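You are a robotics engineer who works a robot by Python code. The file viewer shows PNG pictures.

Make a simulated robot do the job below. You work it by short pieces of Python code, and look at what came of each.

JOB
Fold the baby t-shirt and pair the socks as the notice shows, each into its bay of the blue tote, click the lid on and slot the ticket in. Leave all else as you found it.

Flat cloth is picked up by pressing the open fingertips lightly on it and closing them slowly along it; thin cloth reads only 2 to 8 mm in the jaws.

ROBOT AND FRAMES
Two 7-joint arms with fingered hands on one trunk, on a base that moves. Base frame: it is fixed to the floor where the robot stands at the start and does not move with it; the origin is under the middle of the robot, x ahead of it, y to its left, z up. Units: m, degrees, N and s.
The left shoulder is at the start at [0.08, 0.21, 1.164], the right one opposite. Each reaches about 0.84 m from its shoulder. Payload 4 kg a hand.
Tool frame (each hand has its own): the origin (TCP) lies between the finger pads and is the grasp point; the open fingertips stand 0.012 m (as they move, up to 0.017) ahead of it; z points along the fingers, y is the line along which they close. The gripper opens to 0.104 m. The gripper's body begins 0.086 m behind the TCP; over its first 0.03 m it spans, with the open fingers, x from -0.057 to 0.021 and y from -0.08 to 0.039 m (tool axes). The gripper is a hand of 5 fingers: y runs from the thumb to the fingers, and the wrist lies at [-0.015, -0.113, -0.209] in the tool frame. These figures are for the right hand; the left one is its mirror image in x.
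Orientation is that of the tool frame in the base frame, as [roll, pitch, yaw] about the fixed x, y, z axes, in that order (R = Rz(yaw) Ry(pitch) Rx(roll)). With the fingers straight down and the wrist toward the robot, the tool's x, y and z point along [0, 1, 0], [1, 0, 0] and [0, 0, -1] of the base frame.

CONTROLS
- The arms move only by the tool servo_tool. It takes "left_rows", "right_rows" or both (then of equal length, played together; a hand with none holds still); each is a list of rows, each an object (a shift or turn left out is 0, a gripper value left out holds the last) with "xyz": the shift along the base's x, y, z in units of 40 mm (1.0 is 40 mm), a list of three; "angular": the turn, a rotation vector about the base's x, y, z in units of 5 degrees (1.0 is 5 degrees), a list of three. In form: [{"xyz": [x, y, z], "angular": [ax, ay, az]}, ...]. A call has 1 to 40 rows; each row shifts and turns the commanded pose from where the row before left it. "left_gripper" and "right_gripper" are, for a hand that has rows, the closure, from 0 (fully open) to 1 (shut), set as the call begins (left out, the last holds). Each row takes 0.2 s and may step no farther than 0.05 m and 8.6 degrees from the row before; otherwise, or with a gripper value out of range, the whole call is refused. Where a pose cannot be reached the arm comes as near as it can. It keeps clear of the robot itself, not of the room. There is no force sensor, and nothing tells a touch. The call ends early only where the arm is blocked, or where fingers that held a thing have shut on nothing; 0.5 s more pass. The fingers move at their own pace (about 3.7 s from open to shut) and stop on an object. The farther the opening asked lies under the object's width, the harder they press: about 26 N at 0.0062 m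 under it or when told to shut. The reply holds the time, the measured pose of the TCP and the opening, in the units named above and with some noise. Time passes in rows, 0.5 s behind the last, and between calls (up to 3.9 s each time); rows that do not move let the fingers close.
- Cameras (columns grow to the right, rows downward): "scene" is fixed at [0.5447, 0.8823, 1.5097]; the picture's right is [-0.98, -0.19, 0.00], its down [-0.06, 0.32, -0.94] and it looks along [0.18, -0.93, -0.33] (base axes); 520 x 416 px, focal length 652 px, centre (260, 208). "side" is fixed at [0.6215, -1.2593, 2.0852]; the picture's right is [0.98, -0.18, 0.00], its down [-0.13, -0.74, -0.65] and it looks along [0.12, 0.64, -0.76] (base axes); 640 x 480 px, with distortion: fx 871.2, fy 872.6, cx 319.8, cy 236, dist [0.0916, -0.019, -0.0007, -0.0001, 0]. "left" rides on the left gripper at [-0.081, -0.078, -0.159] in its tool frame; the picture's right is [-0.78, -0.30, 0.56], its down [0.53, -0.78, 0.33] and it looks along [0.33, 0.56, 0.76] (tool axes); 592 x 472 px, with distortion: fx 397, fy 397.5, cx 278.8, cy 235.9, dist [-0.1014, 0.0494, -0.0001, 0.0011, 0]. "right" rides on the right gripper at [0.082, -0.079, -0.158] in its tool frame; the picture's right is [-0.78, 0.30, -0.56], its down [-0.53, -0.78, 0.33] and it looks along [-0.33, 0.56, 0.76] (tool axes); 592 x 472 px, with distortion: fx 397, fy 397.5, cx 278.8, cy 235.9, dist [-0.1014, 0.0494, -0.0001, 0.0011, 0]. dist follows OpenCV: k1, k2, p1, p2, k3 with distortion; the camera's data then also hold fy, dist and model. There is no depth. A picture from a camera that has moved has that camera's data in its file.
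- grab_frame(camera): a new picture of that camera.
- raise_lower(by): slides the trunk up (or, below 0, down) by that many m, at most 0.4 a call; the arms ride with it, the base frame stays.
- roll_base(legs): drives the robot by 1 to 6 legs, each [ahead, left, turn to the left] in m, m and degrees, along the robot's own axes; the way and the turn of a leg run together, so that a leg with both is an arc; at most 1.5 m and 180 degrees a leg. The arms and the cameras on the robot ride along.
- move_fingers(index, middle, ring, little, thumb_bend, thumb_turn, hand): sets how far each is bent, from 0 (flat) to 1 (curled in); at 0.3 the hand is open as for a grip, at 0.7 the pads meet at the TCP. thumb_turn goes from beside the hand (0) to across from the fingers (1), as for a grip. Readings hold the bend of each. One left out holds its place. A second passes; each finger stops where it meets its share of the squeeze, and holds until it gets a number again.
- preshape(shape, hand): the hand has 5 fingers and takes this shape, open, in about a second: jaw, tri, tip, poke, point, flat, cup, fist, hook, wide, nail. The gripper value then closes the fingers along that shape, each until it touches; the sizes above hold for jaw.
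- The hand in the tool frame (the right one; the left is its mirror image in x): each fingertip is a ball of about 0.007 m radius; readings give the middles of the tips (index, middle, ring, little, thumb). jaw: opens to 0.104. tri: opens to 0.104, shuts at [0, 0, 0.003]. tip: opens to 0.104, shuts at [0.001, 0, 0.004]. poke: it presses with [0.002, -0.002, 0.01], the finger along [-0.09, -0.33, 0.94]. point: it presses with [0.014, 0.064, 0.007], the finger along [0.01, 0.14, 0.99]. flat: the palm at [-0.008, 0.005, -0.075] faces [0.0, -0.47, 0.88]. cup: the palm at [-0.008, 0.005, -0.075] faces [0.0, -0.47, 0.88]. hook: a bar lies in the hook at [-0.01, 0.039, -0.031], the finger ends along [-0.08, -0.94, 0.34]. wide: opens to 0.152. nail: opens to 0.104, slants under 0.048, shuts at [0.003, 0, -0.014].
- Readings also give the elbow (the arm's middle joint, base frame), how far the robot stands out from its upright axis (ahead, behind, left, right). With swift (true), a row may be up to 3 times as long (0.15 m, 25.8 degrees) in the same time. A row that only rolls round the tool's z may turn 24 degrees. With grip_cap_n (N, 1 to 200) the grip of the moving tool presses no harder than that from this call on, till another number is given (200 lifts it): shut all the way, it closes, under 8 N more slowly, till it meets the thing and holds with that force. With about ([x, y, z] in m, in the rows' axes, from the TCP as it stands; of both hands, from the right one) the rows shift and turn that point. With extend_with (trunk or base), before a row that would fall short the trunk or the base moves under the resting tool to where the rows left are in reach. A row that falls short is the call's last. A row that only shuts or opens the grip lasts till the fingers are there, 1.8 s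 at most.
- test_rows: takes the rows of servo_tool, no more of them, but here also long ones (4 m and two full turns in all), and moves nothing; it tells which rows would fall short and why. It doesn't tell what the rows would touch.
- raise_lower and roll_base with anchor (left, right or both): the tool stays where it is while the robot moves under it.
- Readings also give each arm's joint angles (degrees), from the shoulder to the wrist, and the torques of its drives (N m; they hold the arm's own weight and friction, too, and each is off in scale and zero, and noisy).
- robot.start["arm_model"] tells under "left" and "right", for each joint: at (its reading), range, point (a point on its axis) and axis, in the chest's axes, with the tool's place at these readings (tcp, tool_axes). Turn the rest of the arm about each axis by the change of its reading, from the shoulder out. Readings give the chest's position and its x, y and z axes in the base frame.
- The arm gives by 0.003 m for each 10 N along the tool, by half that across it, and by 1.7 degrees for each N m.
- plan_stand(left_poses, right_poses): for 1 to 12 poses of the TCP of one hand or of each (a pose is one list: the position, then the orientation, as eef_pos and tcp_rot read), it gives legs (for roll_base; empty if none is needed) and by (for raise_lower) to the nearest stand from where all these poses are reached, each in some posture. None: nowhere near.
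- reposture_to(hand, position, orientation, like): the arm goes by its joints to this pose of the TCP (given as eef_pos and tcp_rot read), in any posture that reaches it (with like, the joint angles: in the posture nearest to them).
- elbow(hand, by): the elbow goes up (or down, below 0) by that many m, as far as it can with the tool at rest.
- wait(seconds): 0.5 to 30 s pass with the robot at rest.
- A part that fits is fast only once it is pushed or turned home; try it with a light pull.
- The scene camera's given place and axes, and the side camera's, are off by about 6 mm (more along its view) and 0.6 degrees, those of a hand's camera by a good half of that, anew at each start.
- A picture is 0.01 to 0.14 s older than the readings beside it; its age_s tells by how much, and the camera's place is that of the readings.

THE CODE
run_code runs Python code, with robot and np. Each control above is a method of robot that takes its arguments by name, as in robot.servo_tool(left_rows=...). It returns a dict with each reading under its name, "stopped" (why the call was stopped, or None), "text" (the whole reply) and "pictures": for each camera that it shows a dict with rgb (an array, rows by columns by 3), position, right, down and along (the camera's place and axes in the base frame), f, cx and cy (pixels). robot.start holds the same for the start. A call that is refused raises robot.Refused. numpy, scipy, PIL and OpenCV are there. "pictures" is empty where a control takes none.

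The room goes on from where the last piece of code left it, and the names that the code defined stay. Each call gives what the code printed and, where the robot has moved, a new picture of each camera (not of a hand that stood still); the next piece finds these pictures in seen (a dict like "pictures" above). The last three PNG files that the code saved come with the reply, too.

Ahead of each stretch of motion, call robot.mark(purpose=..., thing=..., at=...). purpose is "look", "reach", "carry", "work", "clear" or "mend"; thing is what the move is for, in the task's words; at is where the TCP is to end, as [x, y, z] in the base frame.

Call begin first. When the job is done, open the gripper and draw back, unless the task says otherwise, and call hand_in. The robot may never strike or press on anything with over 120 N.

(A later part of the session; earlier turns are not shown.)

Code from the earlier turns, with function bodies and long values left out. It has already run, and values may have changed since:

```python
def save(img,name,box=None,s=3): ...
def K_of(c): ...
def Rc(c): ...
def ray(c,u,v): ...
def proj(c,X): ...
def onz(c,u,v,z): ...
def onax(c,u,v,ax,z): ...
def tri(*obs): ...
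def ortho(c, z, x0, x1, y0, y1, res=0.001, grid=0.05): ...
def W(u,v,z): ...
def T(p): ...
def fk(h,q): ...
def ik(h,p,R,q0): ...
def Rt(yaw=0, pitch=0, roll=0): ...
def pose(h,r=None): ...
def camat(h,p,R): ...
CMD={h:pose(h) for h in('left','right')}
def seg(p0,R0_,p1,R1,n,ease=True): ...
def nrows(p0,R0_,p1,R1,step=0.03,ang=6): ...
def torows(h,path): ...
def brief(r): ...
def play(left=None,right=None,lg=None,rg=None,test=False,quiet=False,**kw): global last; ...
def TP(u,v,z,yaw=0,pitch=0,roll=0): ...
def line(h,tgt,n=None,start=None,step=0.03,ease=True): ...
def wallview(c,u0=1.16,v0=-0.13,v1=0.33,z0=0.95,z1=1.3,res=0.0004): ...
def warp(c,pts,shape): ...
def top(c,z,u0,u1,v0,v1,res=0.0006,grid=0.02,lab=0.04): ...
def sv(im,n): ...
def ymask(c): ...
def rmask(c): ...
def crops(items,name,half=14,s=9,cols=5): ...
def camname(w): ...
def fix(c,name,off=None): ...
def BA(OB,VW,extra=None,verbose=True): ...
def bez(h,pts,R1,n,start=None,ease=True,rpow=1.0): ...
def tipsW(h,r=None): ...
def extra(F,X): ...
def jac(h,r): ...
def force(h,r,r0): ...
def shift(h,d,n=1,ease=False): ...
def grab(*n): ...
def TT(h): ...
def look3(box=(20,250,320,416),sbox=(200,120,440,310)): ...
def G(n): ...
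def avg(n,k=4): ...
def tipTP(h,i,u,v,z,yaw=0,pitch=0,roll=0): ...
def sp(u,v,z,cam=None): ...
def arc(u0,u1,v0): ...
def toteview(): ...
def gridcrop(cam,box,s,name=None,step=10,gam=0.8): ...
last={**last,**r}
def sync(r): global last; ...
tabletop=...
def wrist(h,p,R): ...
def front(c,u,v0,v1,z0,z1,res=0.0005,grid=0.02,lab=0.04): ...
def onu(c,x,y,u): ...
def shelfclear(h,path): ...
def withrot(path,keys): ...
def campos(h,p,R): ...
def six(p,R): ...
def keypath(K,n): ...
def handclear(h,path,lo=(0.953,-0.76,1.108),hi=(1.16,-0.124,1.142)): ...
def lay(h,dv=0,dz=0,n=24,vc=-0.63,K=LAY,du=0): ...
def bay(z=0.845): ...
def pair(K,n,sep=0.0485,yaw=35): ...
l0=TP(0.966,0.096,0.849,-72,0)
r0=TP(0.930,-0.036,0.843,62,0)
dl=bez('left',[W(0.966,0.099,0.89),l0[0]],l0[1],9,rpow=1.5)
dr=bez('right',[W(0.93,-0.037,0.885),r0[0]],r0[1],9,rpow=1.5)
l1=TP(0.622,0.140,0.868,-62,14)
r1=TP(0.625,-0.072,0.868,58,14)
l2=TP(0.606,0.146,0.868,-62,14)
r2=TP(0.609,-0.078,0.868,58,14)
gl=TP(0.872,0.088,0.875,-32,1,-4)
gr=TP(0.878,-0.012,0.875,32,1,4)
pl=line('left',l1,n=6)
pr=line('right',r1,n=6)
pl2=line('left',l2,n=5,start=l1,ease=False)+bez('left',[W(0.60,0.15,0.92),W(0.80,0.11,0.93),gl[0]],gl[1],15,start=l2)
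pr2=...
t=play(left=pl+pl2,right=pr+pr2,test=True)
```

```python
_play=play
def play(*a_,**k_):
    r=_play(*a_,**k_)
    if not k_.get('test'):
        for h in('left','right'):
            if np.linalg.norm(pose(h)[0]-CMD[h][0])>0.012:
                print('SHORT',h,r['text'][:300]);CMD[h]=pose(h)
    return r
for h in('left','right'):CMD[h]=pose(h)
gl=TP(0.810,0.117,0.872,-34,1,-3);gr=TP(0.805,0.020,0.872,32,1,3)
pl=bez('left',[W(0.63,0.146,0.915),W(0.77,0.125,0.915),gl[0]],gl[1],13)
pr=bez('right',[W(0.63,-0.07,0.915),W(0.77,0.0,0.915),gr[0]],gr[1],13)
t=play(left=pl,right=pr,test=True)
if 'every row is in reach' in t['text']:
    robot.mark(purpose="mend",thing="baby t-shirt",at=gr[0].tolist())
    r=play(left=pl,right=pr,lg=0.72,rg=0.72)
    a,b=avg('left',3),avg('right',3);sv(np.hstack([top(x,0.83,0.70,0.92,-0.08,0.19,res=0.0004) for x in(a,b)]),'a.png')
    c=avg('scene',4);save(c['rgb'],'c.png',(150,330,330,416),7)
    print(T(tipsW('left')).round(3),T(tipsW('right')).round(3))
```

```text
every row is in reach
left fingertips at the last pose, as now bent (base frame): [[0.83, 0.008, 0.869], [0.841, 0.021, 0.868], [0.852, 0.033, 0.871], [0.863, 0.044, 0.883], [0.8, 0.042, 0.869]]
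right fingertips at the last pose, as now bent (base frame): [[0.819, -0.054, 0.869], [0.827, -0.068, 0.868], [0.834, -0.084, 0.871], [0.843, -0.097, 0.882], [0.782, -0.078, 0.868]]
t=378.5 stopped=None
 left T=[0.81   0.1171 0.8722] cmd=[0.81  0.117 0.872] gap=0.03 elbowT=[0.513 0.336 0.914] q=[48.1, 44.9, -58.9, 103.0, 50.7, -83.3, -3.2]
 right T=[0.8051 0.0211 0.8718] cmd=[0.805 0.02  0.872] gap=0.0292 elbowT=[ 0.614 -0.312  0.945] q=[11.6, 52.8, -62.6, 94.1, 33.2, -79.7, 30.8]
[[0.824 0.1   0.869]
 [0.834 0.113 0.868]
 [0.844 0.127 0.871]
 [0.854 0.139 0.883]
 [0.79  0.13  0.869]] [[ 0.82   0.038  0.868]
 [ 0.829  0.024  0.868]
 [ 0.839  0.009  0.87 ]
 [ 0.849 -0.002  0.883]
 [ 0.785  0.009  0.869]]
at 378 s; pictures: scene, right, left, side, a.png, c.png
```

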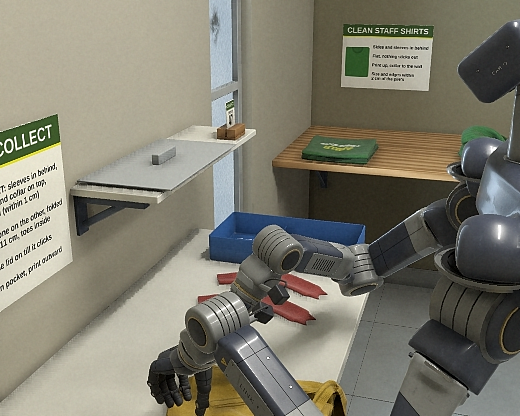

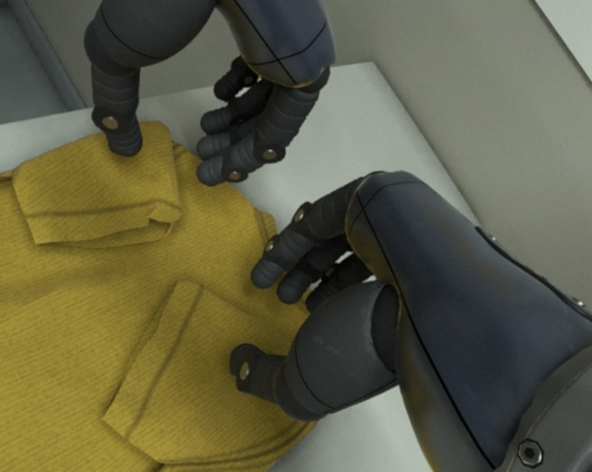

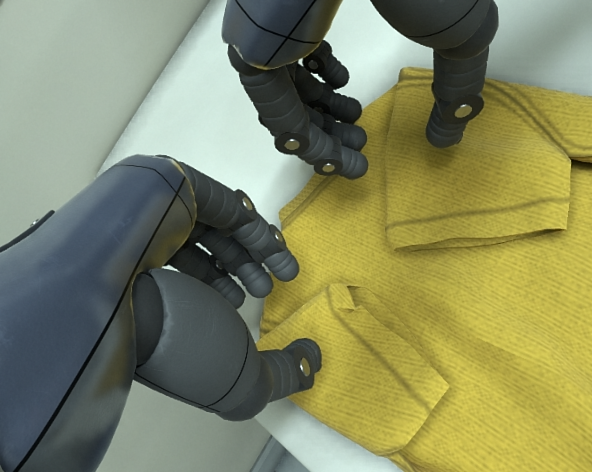

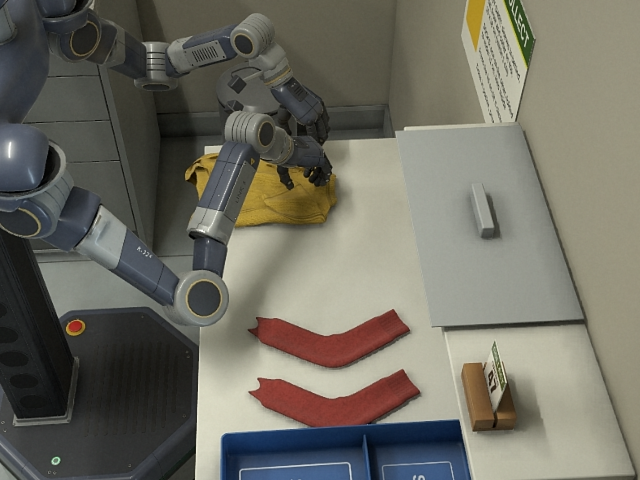

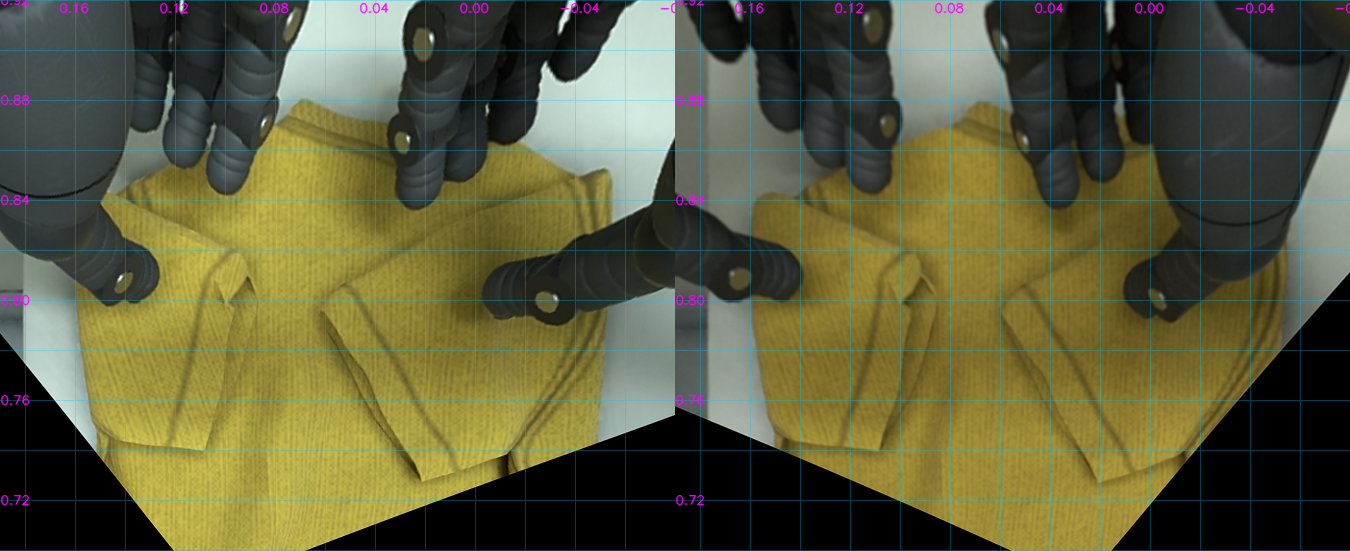

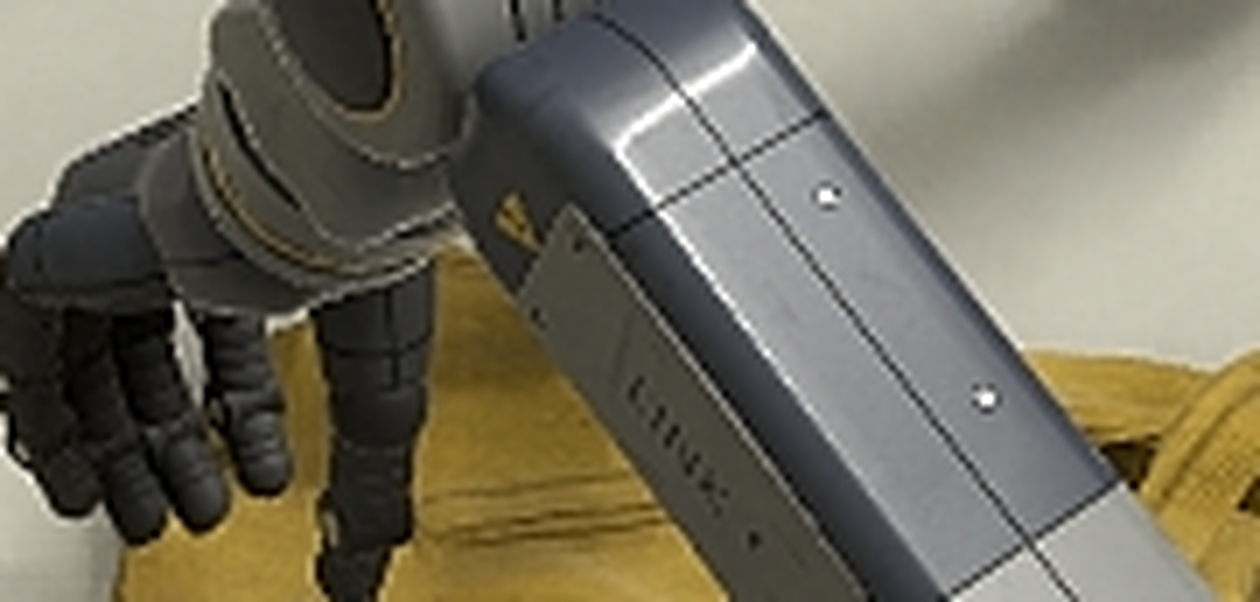

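```python
l0=TP(0.813,0.116,0.8362,-34,2,-1);r0=TP(0.807,0.021,0.8362,32,2,1)
l1=TP(0.805,0.121,0.8358,-34,2,-1);r1=TP(0.799,0.016,0.8358,32,2,1)
robot.mark(purpose="mend",thing="baby t-shirt",at=r0[0].tolist())
ref=dict(last)
r=play(left=line('left',l0,n=5),right=line('right',r0,n=5))
for h in('left','right'):print(h,force(h,r,ref).round(1))
r=play(left=line('left',l1,n=3,ease=False)+[l1]*3,right=line('right',r1,n=3,ease=False)+[r1]*3,lg=1,rg=1)
gl=TP(0.815,0.165,0.90,-30,6);gr=TP(0.815,-0.075,0.90,30,6)
pl=bez('left',[W(0.806,0.124,0.875),gl[0]],gl[1],9);pr=bez('right',[W(0.80,0.01,0.885),gr[0]],gr[1],9)
robot.mark(purpose="mend",thing="baby t-shirt",at=gr[0].tolist())
r=play(left=pl,right=pr)
a,b=avg('left',2),avg('right',2);save(np.hstack([a['rgb'],b['rgb']]),'c.png',None,1.2)
```

```text
t=379.9 stopped=None
 left T=[0.8127 0.1165 0.8364] cmd=[0.813  0.116  0.8362] gap=0.03 elbowT=[0.491 0.323 0.895] q=[50.4, 39.1, -62.5, 102.1, 45.3, -78.1, -7.5]
 right T=[0.807  0.0221 0.8363] cmd=[0.807  0.021  0.8362] gap=0.0292 elbowT=[ 0.598 -0.314  0.928] q=[12.5, 48.3, -65.8, 92.7, 27.7, -74.9, 30.2]
left [0.5 0.3 0.5]
right [ 4.6  3.4 -1.2]
t=381.7 stopped=None
 left T=[0.8047 0.1215 0.8362] cmd=[0.805  0.121  0.8358] gap=0.0 elbowT=[0.482 0.323 0.891] q=[52.4, 37.9, -63.0, 103.7, 45.2, -79.0, -8.4]
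 right T=[0.7991 0.0172 0.836 ] cmd=[0.799  0.016  0.8358] gap=0.0 elbowT=[ 0.593 -0.318  0.924] q=[13.9, 47.1, -66.4, 94.8, 27.1, -75.8, 30.2]
t=384.1 stopped=None
 left T=[0.8142 0.165  0.8999] cmd=[0.815 0.165 0.9  ] gap=0.0 elbowT=[0.49  0.344 0.909] q=[54.9, 43.7, -55.2, 107.0, 50.8, -83.4, -7.2]
 right T=[ 0.815  -0.0747  0.9   ] cmd=[ 0.815 -0.075  0.9  ] gap=0.0 elbowT=[ 0.575 -0.372  0.932] q=[29.2, 49.6, -62.6, 105.9, 34.8, -81.0, 21.8]
at 385 s; pictures: scene, right, left, side, c.png
```

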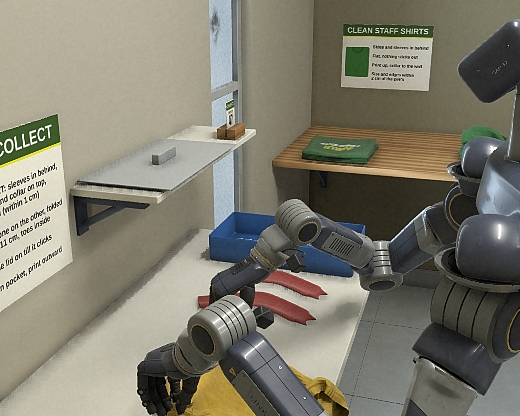

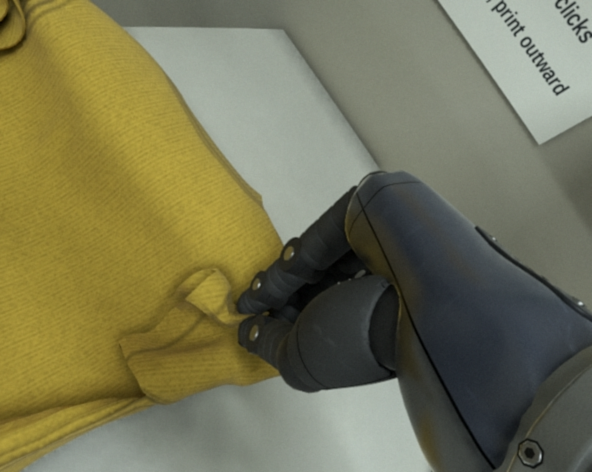

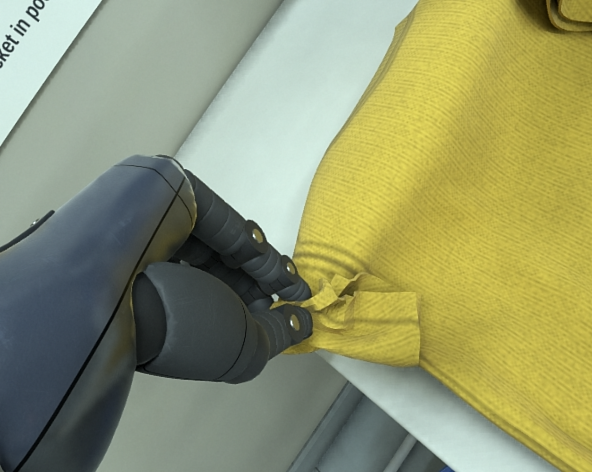

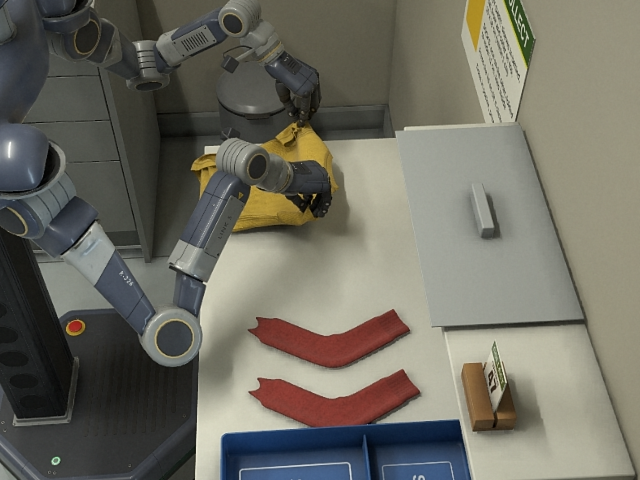

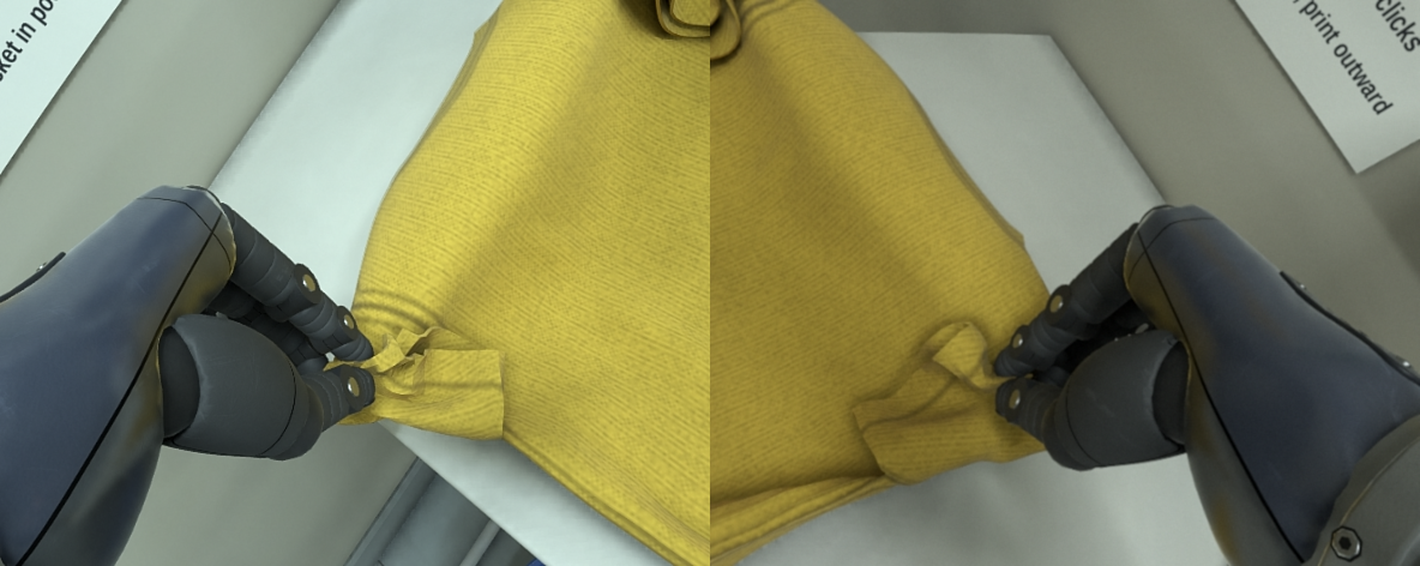

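```python
gl=TP(0.68,0.130,1.135,-45,28);gr=TP(0.68,-0.190,1.135,45,28)
pl=bez('left',[W(0.82,0.175,0.99),W(0.78,0.14,1.11),gl[0]],gl[1],16);pr=bez('right',[W(0.82,-0.14,0.99),W(0.78,-0.18,1.11),gr[0]],gr[1],16)
print(handclear('right',pr))
t=play(left=pl,right=pr,test=True)
if 'every row is in reach' in t['text']:
    robot.mark(purpose="mend",thing="baby t-shirt",at=gr[0].tolist())
    r=play(left=pl,right=pr)
    a,b=avg('left',2),avg('right',2);c=avg('scene',4);d=avg('side',4)
    save(c['rgb'],'a.png',(180,200,380,416),4);save(d['rgb'],'b.png',(170,30,340,280),4)
    sv(np.hstack([front(a,0.67,-0.24,0.18,0.80,1.16,0.0006),front(b,0.67,-0.24,0.18,0.80,1.16,0.0006)]),'c.png')
```

```text
0.103
every row is in reach
left fingertips at the last pose, as now bent (base frame): [[0.69, 0.045, 1.134], [0.699, 0.06, 1.132], [0.711, 0.071, 1.135], [0.721, 0.084, 1.147], [0.685, 0.057, 1.129]]
right fingertips at the last pose, as now bent (base frame): [[0.654, -0.255, 1.133], [0.663, -0.271, 1.131], [0.673, -0.285, 1.135], [0.678, -0.298, 1.146], [0.65, -0.266, 1.128]]
t=388.6 stopped=None
 left T=[0.6797 0.1288 1.1354] cmd=[0.68  0.13  1.135] gap=0.0 elbowT=[0.525 0.4   0.993] q=[57.6, 65.7, -21.4, 126.4, 94.2, -95.0, 9.0]
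 right T=[ 0.6795 -0.1889  1.1348] cmd=[ 0.68  -0.19   1.135] gap=0.0 elbowT=[ 0.543 -0.465  0.994] q=[53.1, 65.7, -20.7, 128.2, 90.7, -96.1, 12.5]
at 390 s; pictures: scene, right, left, side, a.png, b.png, c.png
```

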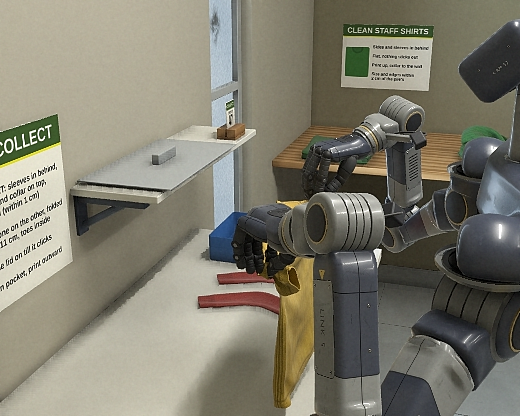

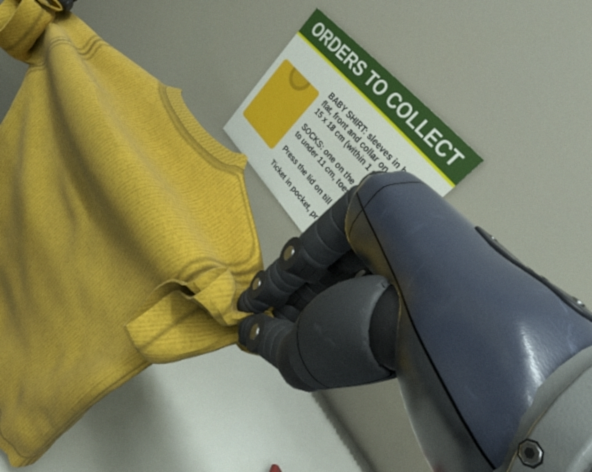

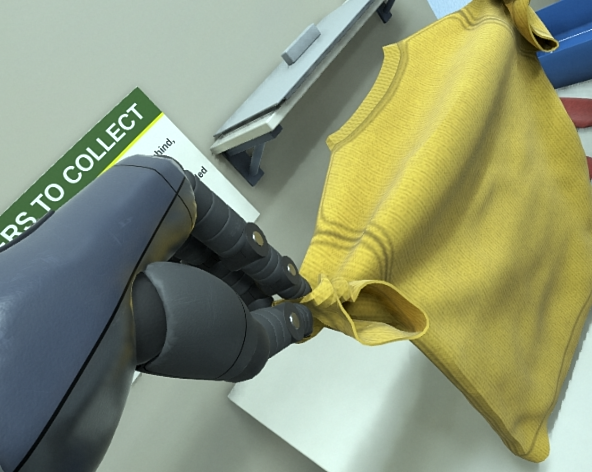

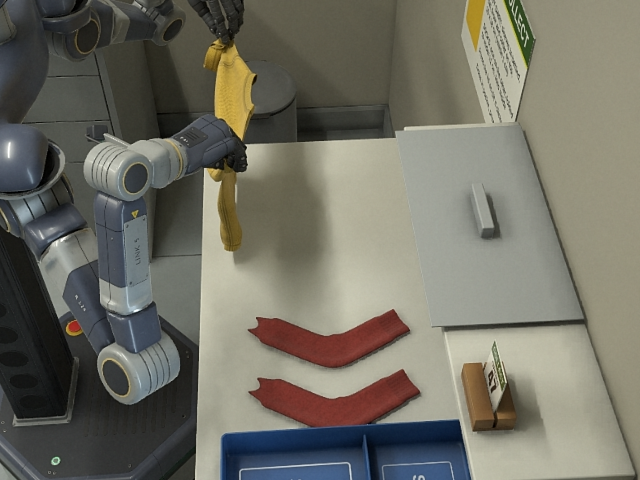

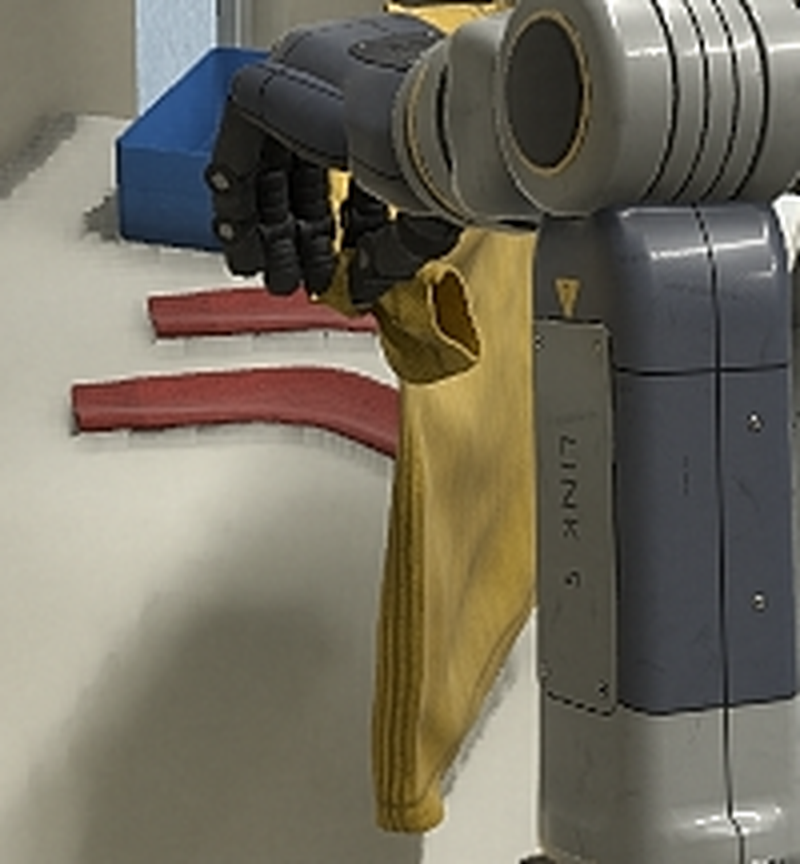

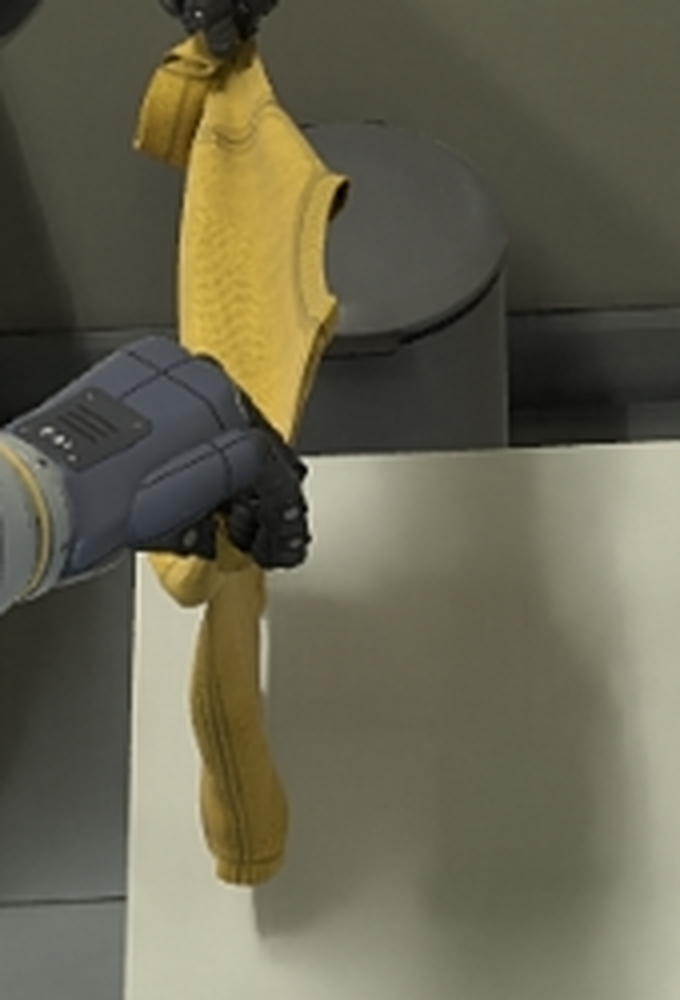

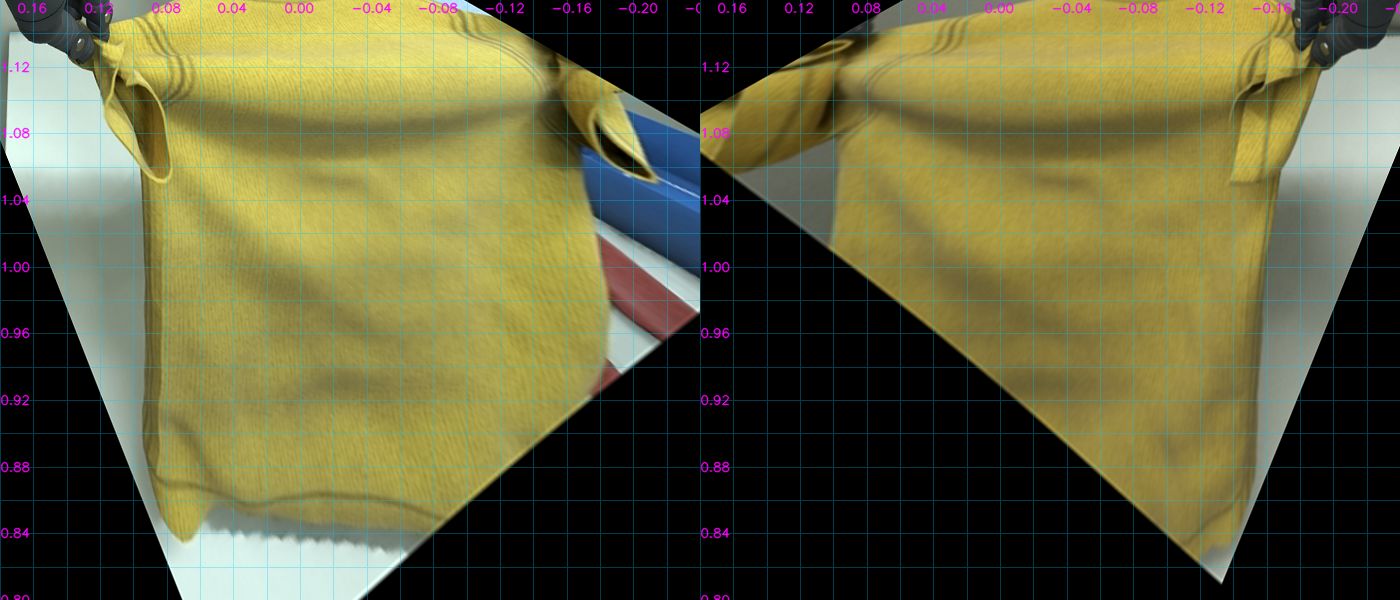

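```python
K=[(0,0.68,-0.03,1.135,28),(2,0.668,-0.03,1.112,27),(4,0.70,-0.03,1.085,25),(12,0.845,-0.03,0.955,16),(17,0.918,-0.03,0.885,11),(21,0.950,-0.03,0.845,8)]
pl,pr=pair(K,26,sep=0.16,yaw=45)
print(handclear('right',pr))
t=play(left=pl,right=pr,test=True)
if 'every row is in reach' in t['text'] and handclear('right',pr)>0.015:
    robot.mark(purpose="mend",thing="baby t-shirt",at=pr[-1][0].tolist())
    r=play(left=pl,right=pr)
    a,b,d=tabletop(0.828)
```

```text
0.055
every row is in reach
left fingertips at the last pose, as now bent (base frame): [[0.957, 0.014, 0.841], [0.968, 0.03, 0.842], [0.979, 0.041, 0.845], [0.992, 0.051, 0.858], [0.953, 0.028, 0.842]]
right fingertips at the last pose, as now bent (base frame): [[0.922, -0.285, 0.841], [0.932, -0.301, 0.841], [0.941, -0.315, 0.844], [0.95, -0.325, 0.857], [0.917, -0.297, 0.841]]
t=397.1 stopped=None
 left T=[0.9493 0.1286 0.8469] cmd=[0.95  0.13  0.845] gap=0.0 elbowT=[0.58  0.309 0.947] q=[32.1, 54.0, -46.8, 65.5, 63.3, -67.5, -35.9]
 right T=[ 0.9501 -0.188   0.8466] cmd=[ 0.95  -0.19   0.845] gap=0.0 elbowT=[ 0.582 -0.376  0.943] q=[29.9, 53.0, -45.6, 66.3, 60.9, -66.9, -34.2]
at 397 s; pictures: scene, right, left, side, c.png, a.png, b.png
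```

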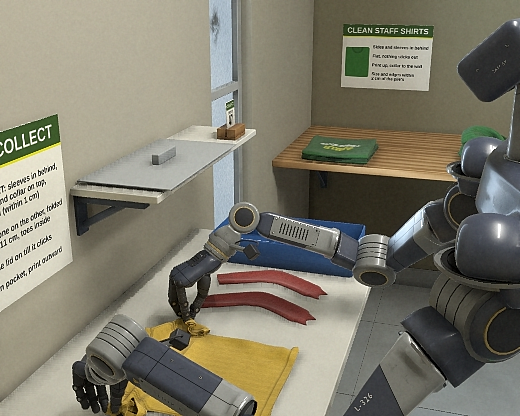

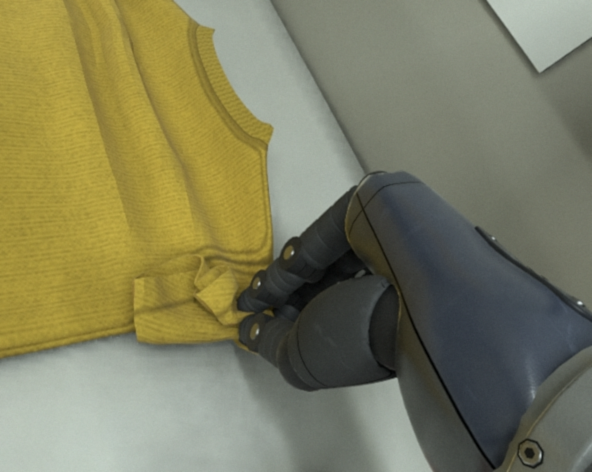

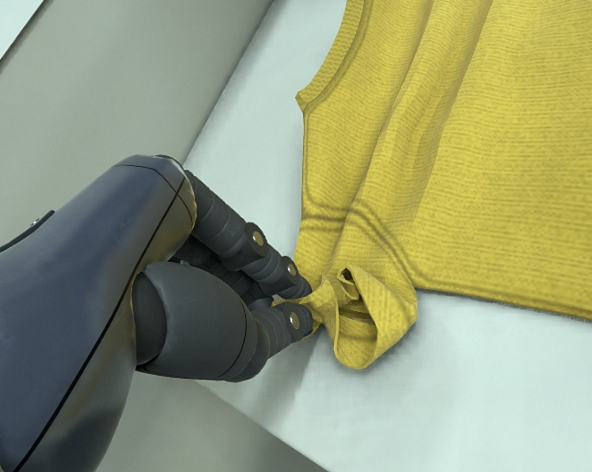

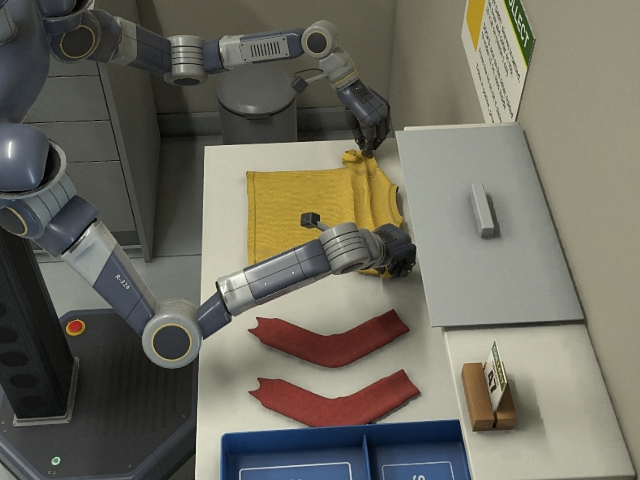

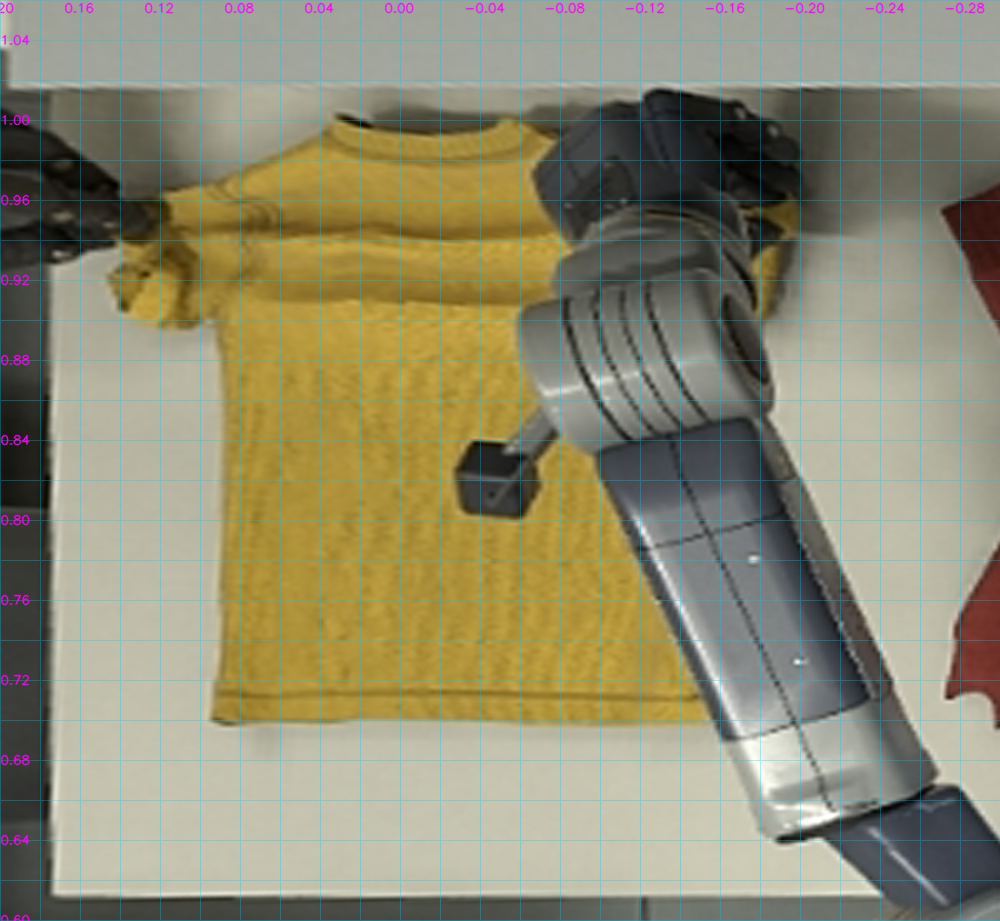

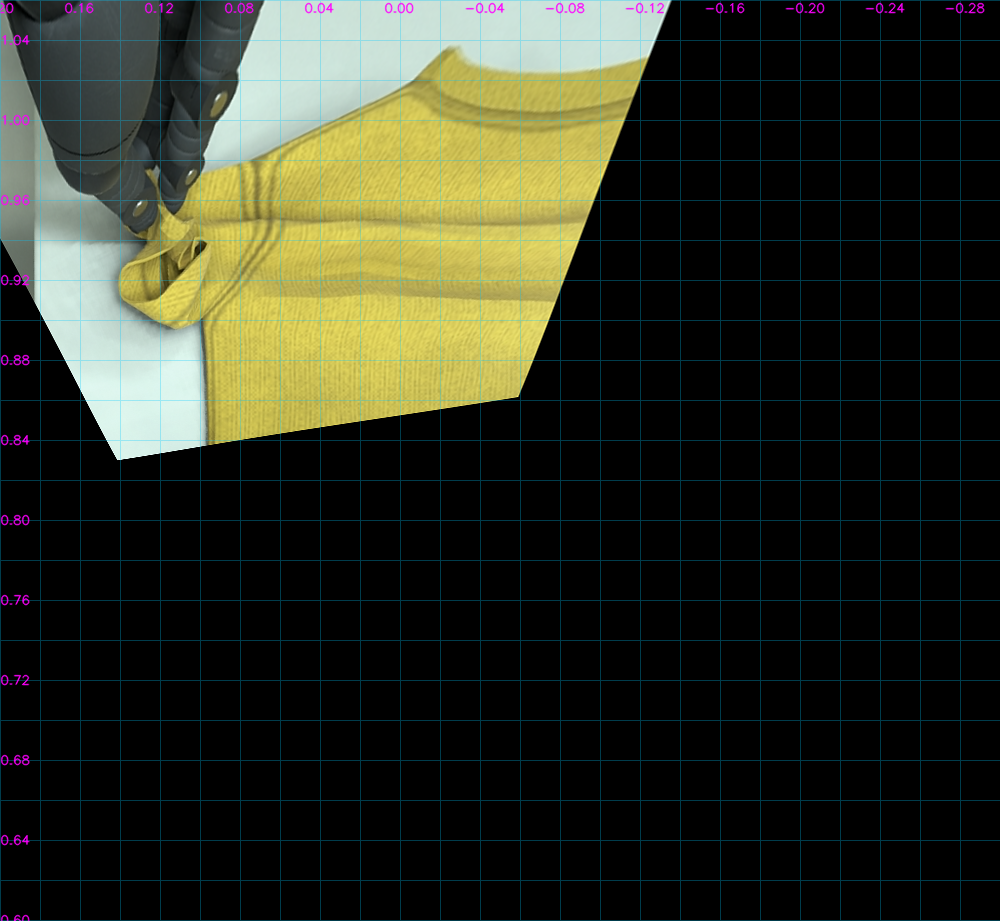

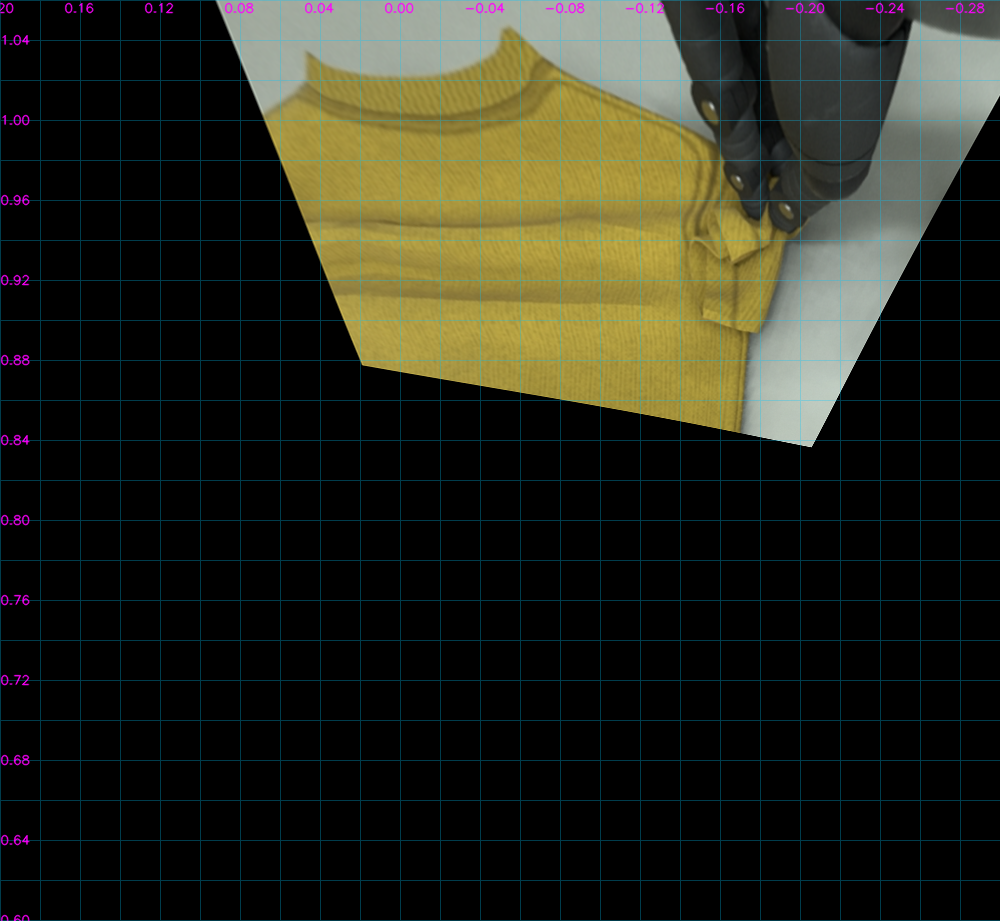

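```python
l1=TP(0.950,0.133,0.853,-45,6);r1=TP(0.950,-0.193,0.853,45,6)
l2=TP(0.972,-0.034,0.8322,-30,1);r2=TP(0.728,-0.038,0.8315,30,1)
pl=line('left',l1,n=5,ease=False)+bez('left',[W(0.95,0.14,0.92),W(0.972,-0.03,0.935),W(0.972,-0.034,0.87),l2[0]],l2[1],16,start=l1)
pr=line('right',r1,n=5,ease=False)+bez('right',[W(0.93,-0.2,0.90),W(0.73,-0.12,0.93),W(0.728,-0.038,0.87),r2[0]],r2[1],16,start=r1)
l3=TP(0.960,-0.034,0.8322,-30,1);r3=TP(0.680,-0.038,0.8315,30,1)
pl3=line('left',l3,n=8,start=l2);pr3=line('right',r3,n=8,start=r2)
print(handclear('right',pr),handclear('left',pl))
t=play(left=pl+pl3,right=pr+pr3,test=True)
if 'every row is in reach' in t['text'] and min(handclear('right',pr),handclear('left',pl))>0.015:
    robot.mark(purpose="mend",thing="baby t-shirt",at=r3[0].tolist())
    ref=dict(last)
    r=play(left=pl+pl3,right=pr+pr3,lg=0.74,rg=0.74)
    a,b,d=tabletop(0.826)
```

```text
0.043 0.118
every row is in reach
left fingertips at the last pose, as now bent (base frame): [[0.951, -0.149, 0.828], [0.957, -0.131, 0.829], [0.966, -0.118, 0.833], [0.977, -0.106, 0.845], [0.944, -0.137, 0.83]]
right fingertips at the last pose, as now bent (base frame): [[0.672, -0.104, 0.827], [0.677, -0.122, 0.827], [0.683, -0.138, 0.831], [0.69, -0.15, 0.844], [0.665, -0.114, 0.828]]
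t=403.7 stopped=None
 left T=[ 0.9592 -0.0342  0.8337] cmd=[ 0.96   -0.034   0.8322] gap=0.0262 elbowT=[0.638 0.225 0.975] q=[8.4, 60.1, -54.4, 59.3, 41.2, -62.6, 7.4]
 right T=[ 0.6809 -0.0378  0.8338] cmd=[ 0.68   -0.038   0.8315] gap=0.0259 elbowT=[ 0.48  -0.323  0.857] q=[30.0, 23.5, -76.1, 121.9, 8.9, -90.5, 25.4]
at 404 s; pictures: scene, right, left, side, c.png, a.png, b.png
```

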